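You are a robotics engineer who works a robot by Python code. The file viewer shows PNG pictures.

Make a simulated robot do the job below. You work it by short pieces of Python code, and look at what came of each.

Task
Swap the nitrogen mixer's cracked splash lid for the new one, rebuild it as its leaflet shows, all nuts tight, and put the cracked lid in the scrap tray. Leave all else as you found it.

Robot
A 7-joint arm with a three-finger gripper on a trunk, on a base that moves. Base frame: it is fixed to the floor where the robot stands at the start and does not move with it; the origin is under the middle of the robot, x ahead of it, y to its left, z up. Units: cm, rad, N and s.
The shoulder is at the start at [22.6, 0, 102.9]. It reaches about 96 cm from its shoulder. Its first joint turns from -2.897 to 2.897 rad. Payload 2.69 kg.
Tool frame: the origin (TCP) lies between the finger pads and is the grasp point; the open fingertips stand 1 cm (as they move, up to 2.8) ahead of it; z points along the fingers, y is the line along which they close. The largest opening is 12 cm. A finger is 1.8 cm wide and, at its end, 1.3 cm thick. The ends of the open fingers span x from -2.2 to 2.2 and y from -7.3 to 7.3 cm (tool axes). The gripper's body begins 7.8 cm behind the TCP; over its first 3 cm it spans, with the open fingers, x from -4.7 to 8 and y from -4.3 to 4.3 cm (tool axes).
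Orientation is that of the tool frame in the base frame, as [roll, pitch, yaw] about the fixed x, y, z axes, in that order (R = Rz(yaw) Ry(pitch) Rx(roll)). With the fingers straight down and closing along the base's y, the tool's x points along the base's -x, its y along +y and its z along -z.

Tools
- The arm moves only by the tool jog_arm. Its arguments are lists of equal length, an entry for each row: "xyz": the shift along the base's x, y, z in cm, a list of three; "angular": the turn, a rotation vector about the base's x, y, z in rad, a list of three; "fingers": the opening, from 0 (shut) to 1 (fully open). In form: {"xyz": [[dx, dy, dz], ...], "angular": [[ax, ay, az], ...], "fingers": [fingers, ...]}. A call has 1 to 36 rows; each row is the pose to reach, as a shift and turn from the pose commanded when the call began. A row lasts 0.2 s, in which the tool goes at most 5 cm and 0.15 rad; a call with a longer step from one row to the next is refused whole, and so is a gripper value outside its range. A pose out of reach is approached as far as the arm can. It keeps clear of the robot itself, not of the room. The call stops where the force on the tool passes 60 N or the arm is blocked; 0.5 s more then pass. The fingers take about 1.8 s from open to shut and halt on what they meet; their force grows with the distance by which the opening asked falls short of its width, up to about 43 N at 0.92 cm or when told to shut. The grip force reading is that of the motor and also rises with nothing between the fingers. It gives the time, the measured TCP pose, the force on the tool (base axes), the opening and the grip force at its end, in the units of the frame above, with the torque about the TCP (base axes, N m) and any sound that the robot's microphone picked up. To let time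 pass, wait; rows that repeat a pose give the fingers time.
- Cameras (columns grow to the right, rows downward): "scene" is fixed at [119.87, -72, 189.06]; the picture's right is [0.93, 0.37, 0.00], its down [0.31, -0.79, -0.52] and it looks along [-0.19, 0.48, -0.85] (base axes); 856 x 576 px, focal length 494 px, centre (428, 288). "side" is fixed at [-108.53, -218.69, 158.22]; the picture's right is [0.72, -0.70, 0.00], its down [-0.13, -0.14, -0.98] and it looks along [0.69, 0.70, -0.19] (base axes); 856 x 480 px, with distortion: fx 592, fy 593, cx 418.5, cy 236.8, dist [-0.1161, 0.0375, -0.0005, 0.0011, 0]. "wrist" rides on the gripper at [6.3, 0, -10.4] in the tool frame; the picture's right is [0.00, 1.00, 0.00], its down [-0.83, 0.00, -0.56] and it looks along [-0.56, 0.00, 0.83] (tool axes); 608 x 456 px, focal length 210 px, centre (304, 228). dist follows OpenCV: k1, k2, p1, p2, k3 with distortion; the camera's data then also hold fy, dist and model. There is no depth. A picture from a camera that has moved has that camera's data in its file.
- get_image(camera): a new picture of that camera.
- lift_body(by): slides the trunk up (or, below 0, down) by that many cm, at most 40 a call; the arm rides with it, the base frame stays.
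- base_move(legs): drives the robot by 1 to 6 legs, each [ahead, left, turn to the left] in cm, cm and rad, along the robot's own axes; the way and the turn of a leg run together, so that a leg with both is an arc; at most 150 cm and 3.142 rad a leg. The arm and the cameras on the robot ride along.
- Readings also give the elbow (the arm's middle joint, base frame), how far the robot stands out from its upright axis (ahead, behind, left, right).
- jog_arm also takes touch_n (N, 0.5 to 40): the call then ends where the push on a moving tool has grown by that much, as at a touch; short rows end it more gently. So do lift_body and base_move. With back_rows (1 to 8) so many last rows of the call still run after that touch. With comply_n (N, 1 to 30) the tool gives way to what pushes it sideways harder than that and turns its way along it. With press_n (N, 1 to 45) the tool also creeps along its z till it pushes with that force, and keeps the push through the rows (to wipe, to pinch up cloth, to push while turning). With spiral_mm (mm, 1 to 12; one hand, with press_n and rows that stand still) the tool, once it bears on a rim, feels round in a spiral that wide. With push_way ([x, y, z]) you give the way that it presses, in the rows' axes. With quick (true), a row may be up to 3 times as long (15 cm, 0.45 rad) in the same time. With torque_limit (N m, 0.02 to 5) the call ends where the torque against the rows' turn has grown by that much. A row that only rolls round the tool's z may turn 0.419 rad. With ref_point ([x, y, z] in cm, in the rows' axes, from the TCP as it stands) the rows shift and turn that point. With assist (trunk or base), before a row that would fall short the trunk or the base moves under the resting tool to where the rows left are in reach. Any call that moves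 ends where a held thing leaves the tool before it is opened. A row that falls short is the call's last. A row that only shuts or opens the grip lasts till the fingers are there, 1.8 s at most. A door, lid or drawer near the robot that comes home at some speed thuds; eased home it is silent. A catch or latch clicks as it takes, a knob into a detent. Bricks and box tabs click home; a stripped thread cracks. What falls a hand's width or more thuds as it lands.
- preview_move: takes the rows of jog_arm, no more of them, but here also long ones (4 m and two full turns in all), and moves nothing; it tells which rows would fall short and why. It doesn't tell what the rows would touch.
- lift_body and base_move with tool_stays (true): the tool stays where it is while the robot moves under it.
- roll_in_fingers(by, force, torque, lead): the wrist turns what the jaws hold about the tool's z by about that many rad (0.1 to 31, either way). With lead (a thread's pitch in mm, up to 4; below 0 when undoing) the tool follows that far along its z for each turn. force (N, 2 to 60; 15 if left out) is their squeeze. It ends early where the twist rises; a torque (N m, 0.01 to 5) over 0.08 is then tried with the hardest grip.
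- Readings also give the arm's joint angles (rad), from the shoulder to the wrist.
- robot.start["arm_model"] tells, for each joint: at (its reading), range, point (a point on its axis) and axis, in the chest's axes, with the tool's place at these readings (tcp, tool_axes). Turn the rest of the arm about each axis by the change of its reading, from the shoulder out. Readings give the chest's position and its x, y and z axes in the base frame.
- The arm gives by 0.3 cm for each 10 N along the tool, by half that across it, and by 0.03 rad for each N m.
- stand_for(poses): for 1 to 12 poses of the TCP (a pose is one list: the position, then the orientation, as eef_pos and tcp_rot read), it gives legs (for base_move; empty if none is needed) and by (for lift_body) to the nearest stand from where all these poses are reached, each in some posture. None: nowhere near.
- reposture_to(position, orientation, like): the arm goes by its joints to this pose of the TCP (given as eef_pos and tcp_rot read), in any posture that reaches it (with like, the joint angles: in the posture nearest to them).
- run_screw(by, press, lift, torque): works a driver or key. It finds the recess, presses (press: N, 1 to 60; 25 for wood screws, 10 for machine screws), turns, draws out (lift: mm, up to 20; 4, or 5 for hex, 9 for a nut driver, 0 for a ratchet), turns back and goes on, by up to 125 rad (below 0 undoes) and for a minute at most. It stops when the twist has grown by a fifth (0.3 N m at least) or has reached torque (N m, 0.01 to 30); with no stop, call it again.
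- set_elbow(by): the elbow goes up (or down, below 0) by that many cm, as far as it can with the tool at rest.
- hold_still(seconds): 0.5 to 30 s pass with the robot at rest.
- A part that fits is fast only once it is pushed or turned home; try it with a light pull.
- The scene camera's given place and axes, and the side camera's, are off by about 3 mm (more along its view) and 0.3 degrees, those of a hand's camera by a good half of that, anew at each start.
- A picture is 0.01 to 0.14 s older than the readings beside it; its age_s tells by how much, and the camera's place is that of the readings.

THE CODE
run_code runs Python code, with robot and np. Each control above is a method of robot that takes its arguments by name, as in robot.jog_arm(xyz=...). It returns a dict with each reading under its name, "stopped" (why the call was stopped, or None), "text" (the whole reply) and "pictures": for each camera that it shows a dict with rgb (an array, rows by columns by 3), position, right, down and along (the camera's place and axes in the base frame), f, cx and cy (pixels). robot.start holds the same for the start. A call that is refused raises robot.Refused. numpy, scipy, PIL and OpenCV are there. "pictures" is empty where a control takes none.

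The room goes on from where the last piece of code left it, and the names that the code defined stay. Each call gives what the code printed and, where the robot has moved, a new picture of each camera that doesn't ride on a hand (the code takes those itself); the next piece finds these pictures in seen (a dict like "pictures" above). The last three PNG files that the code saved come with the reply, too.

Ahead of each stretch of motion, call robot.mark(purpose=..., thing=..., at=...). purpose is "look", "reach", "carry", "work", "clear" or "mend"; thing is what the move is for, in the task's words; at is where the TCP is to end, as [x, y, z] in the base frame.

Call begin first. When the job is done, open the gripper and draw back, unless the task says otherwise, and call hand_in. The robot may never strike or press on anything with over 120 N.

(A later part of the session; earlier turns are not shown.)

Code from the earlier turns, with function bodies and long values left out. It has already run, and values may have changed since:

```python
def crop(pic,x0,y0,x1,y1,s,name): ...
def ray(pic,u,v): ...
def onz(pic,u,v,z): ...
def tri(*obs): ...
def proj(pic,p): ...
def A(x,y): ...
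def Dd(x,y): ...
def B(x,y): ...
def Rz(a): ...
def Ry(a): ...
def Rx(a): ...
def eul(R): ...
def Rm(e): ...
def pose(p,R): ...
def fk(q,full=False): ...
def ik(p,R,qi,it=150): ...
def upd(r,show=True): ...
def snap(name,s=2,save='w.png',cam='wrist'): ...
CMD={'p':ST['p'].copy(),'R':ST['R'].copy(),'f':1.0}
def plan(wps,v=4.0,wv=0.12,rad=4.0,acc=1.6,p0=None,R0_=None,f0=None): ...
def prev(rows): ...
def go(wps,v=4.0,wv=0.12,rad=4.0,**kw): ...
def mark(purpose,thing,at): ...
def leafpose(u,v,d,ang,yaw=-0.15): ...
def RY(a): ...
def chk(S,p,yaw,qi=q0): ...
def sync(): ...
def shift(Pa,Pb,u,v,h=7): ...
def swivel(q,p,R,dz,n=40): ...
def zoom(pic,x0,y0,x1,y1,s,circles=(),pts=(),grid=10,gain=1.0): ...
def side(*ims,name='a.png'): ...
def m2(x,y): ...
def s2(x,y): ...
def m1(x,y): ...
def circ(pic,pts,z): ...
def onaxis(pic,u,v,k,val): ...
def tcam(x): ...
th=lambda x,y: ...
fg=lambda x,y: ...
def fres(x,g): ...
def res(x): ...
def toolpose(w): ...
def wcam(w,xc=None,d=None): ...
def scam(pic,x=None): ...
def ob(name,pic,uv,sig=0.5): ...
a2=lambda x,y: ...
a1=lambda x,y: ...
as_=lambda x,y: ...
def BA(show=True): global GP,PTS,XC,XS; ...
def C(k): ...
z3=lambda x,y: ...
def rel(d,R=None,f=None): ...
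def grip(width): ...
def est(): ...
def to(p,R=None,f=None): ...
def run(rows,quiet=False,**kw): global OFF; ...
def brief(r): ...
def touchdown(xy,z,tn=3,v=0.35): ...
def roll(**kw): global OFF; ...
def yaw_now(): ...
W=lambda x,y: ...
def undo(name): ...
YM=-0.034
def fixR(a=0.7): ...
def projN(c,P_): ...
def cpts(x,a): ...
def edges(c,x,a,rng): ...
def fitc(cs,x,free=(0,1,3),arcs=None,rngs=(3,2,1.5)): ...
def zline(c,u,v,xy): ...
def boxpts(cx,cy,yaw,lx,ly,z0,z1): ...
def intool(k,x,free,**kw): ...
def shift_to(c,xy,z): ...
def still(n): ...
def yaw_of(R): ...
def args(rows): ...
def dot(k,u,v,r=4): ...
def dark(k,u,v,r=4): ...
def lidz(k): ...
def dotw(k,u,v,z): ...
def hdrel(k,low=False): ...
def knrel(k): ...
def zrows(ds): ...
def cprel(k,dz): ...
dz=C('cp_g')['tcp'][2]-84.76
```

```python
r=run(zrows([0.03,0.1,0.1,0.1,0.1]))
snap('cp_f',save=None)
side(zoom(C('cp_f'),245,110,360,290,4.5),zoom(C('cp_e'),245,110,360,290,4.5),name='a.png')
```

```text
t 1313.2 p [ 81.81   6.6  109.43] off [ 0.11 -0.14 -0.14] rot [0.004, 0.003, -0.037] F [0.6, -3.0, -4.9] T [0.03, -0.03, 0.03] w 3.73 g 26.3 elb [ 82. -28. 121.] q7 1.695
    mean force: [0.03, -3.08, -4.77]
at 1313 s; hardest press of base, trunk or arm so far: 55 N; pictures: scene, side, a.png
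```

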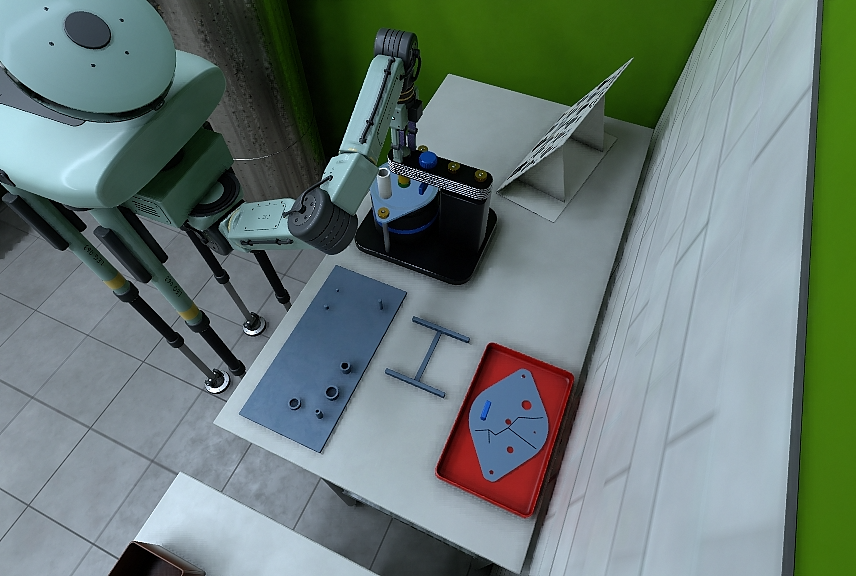

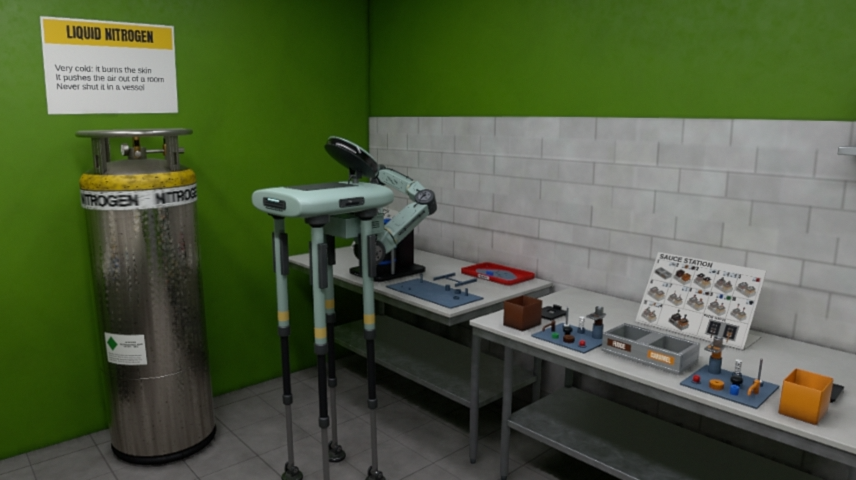

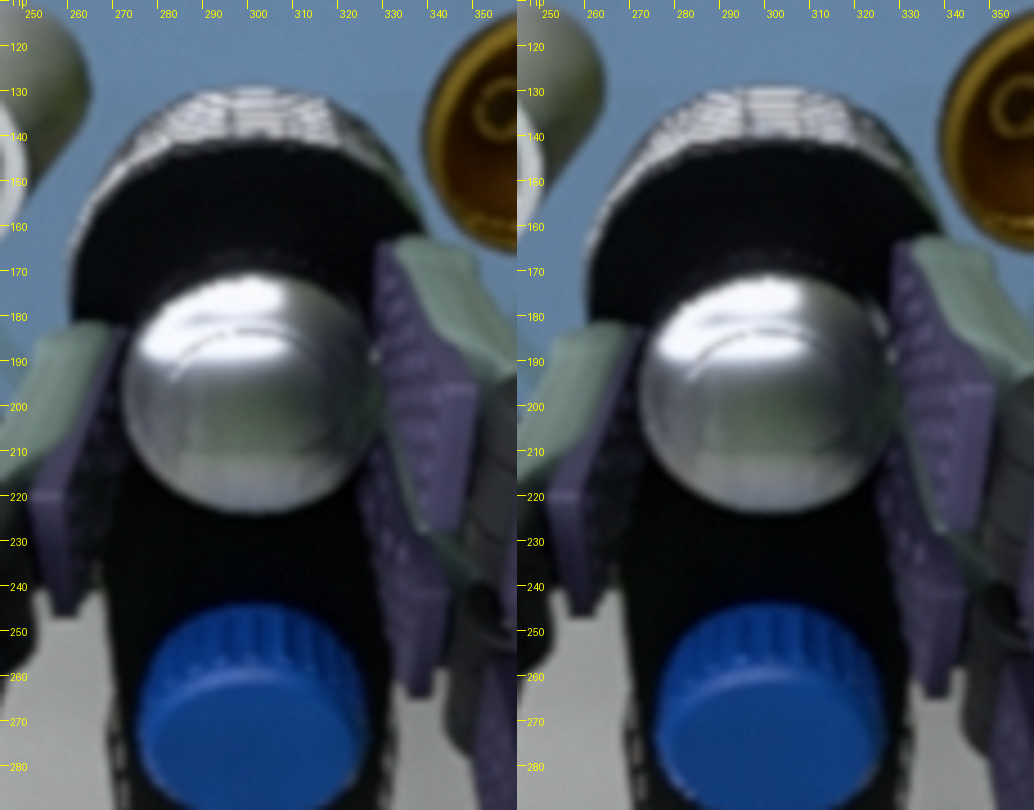

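```python
mark('clear','silver cap',[86,-24,109])
grip(5.2)
WP=[rel([0,0,3.3]),to([82.5,-6,112.7],RY(YM),7/12),to([86,-24,109],None,1.0)]
rows=plan(WP,rad=1.8);prev(rows);run(rows)
snap('end')
SC=scam(robot.get_image(camera='scene')['pictures']['scene'])
S00=robot.start['pictures']['scene']
side(zoom(SC,345,125,515,295,5),zoom(S00,345,125,515,295,5),name='a.png')
side(zoom(SC,200,60,660,570,1.8,grid=0),zoom(S00,200,60,660,570,1.8,grid=0),name='b.png')
```

```text
t 1314.4 p [ 81.81   6.59 109.43] off [ 0.09 -0.13 -0.23] rot [0.004, 0.003, -0.037] F [0.8, 0.4, 0.9] T [0.02, 0.02, 0.02] w 5.23 g 0.2 elb [ 82. -28. 121.] q7 1.695
    mean force: [0.11, -0.1, -0.01]
11 every row is in reach
t 1317.2 p [ 85.99 -23.97 109.03] off [ 0.09 -0.12 -0.21] rot [0.007, -0.001, -0.033] F [-0.4, 0.3, 1.3] T [0.01, 0.02, 0.03] w 12.01 g 0.0 elb [ 68. -52. 117.] q7 1.122
at 1317 s; hardest press of base, trunk or arm so far: 55 N; pictures: scene, side, w.png, a.png, b.png
```

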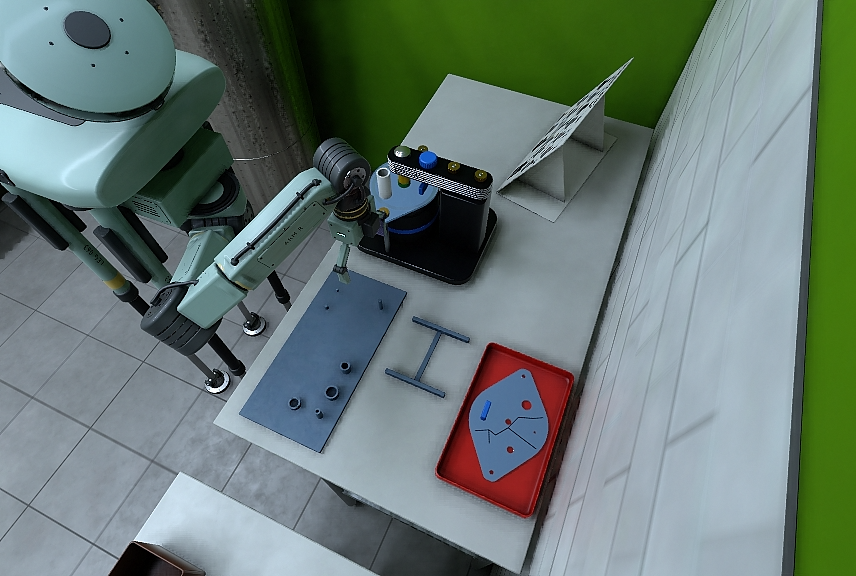

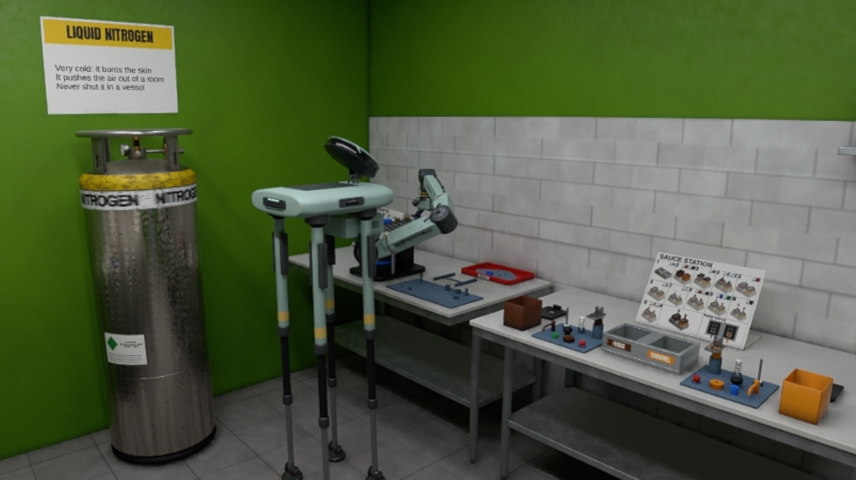

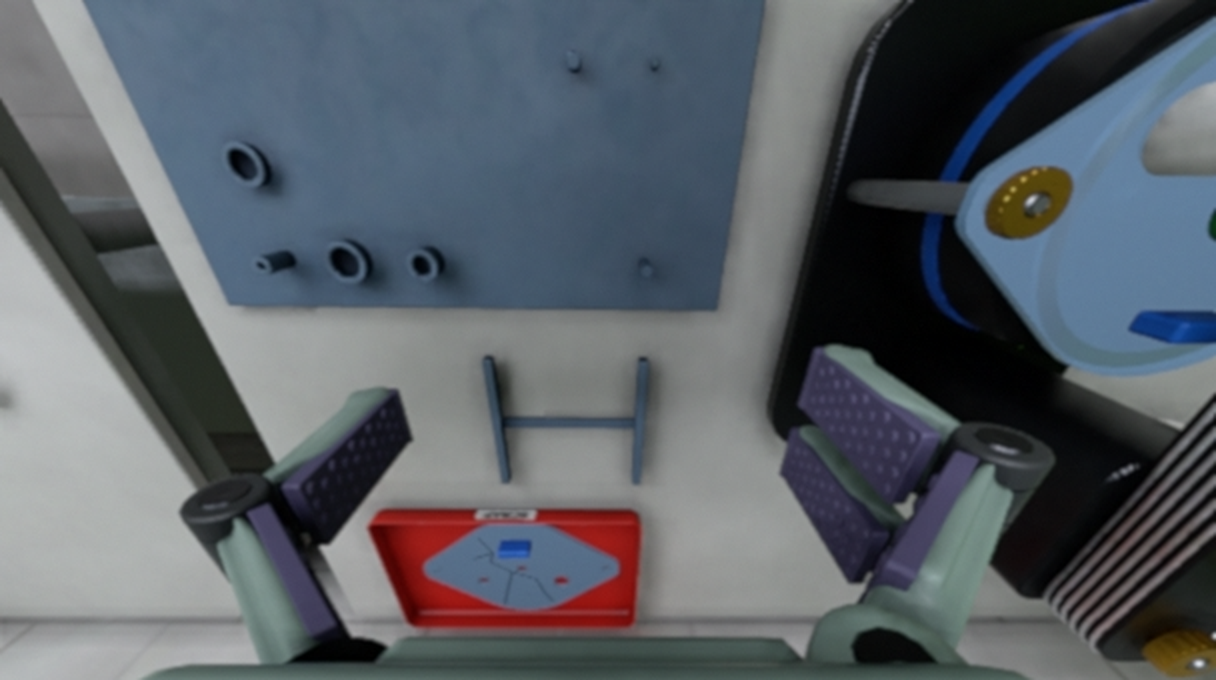

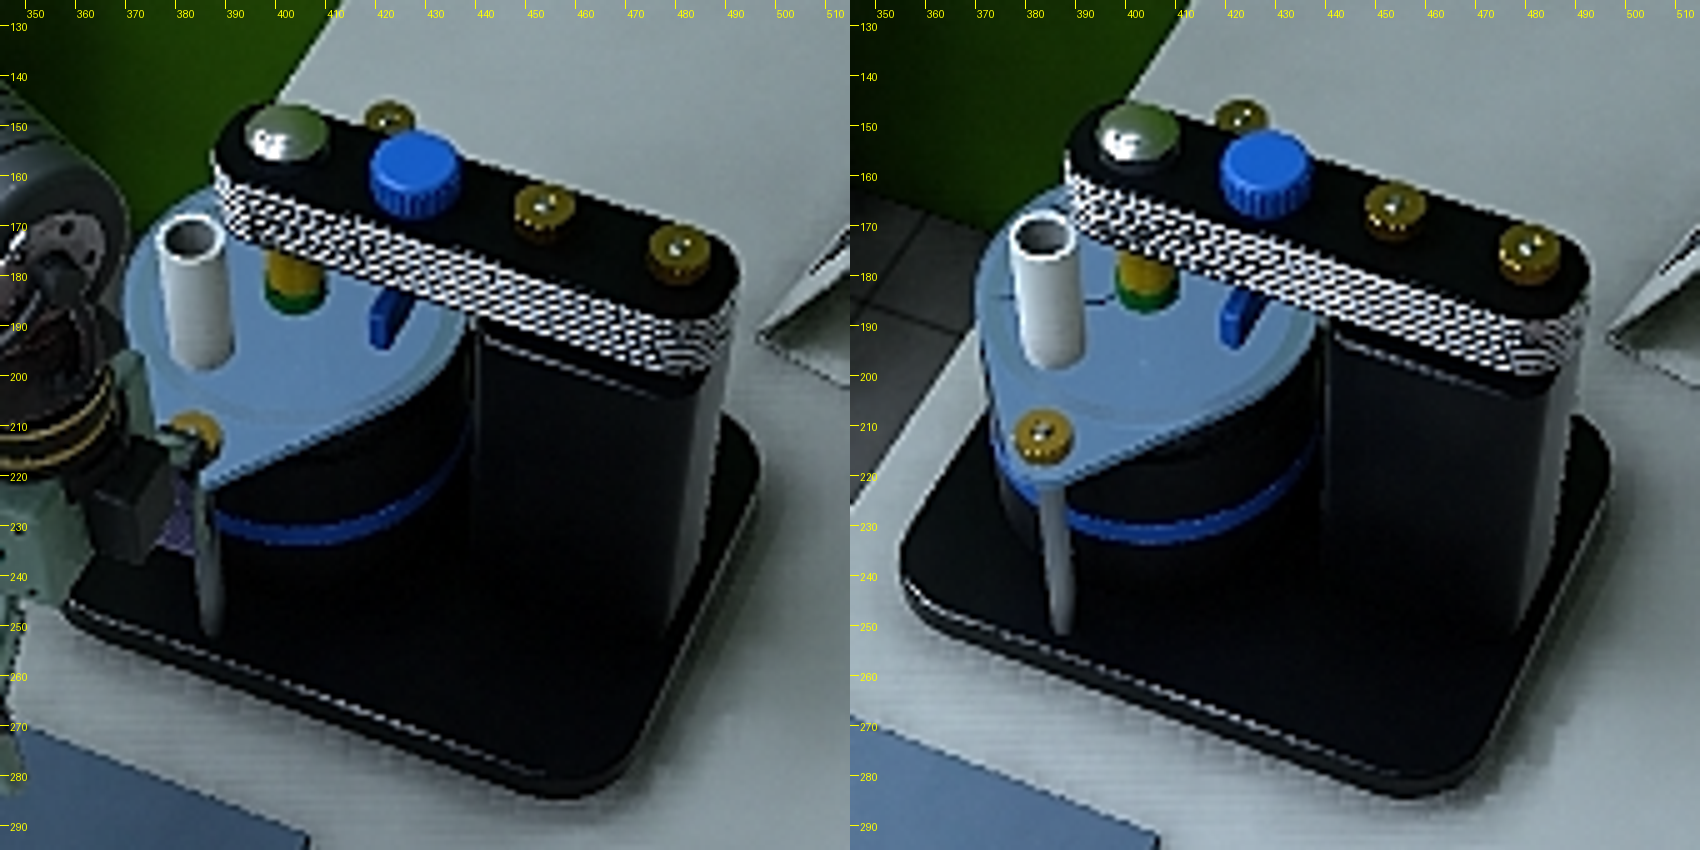

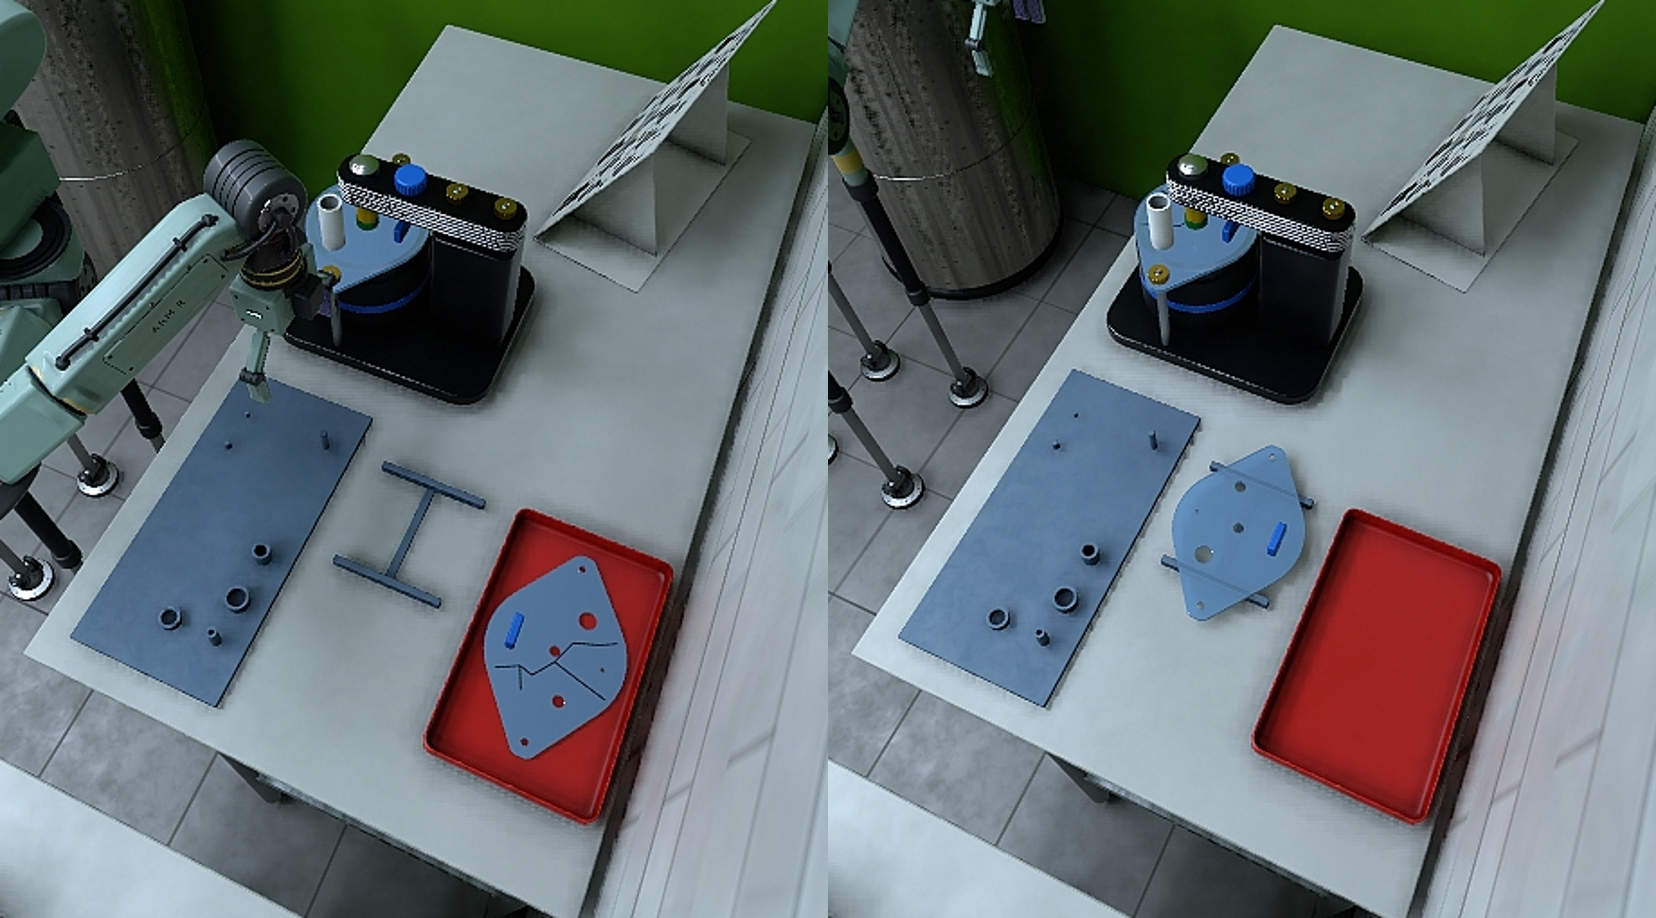

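Request:
hand_in()

```text
Handed in.
```

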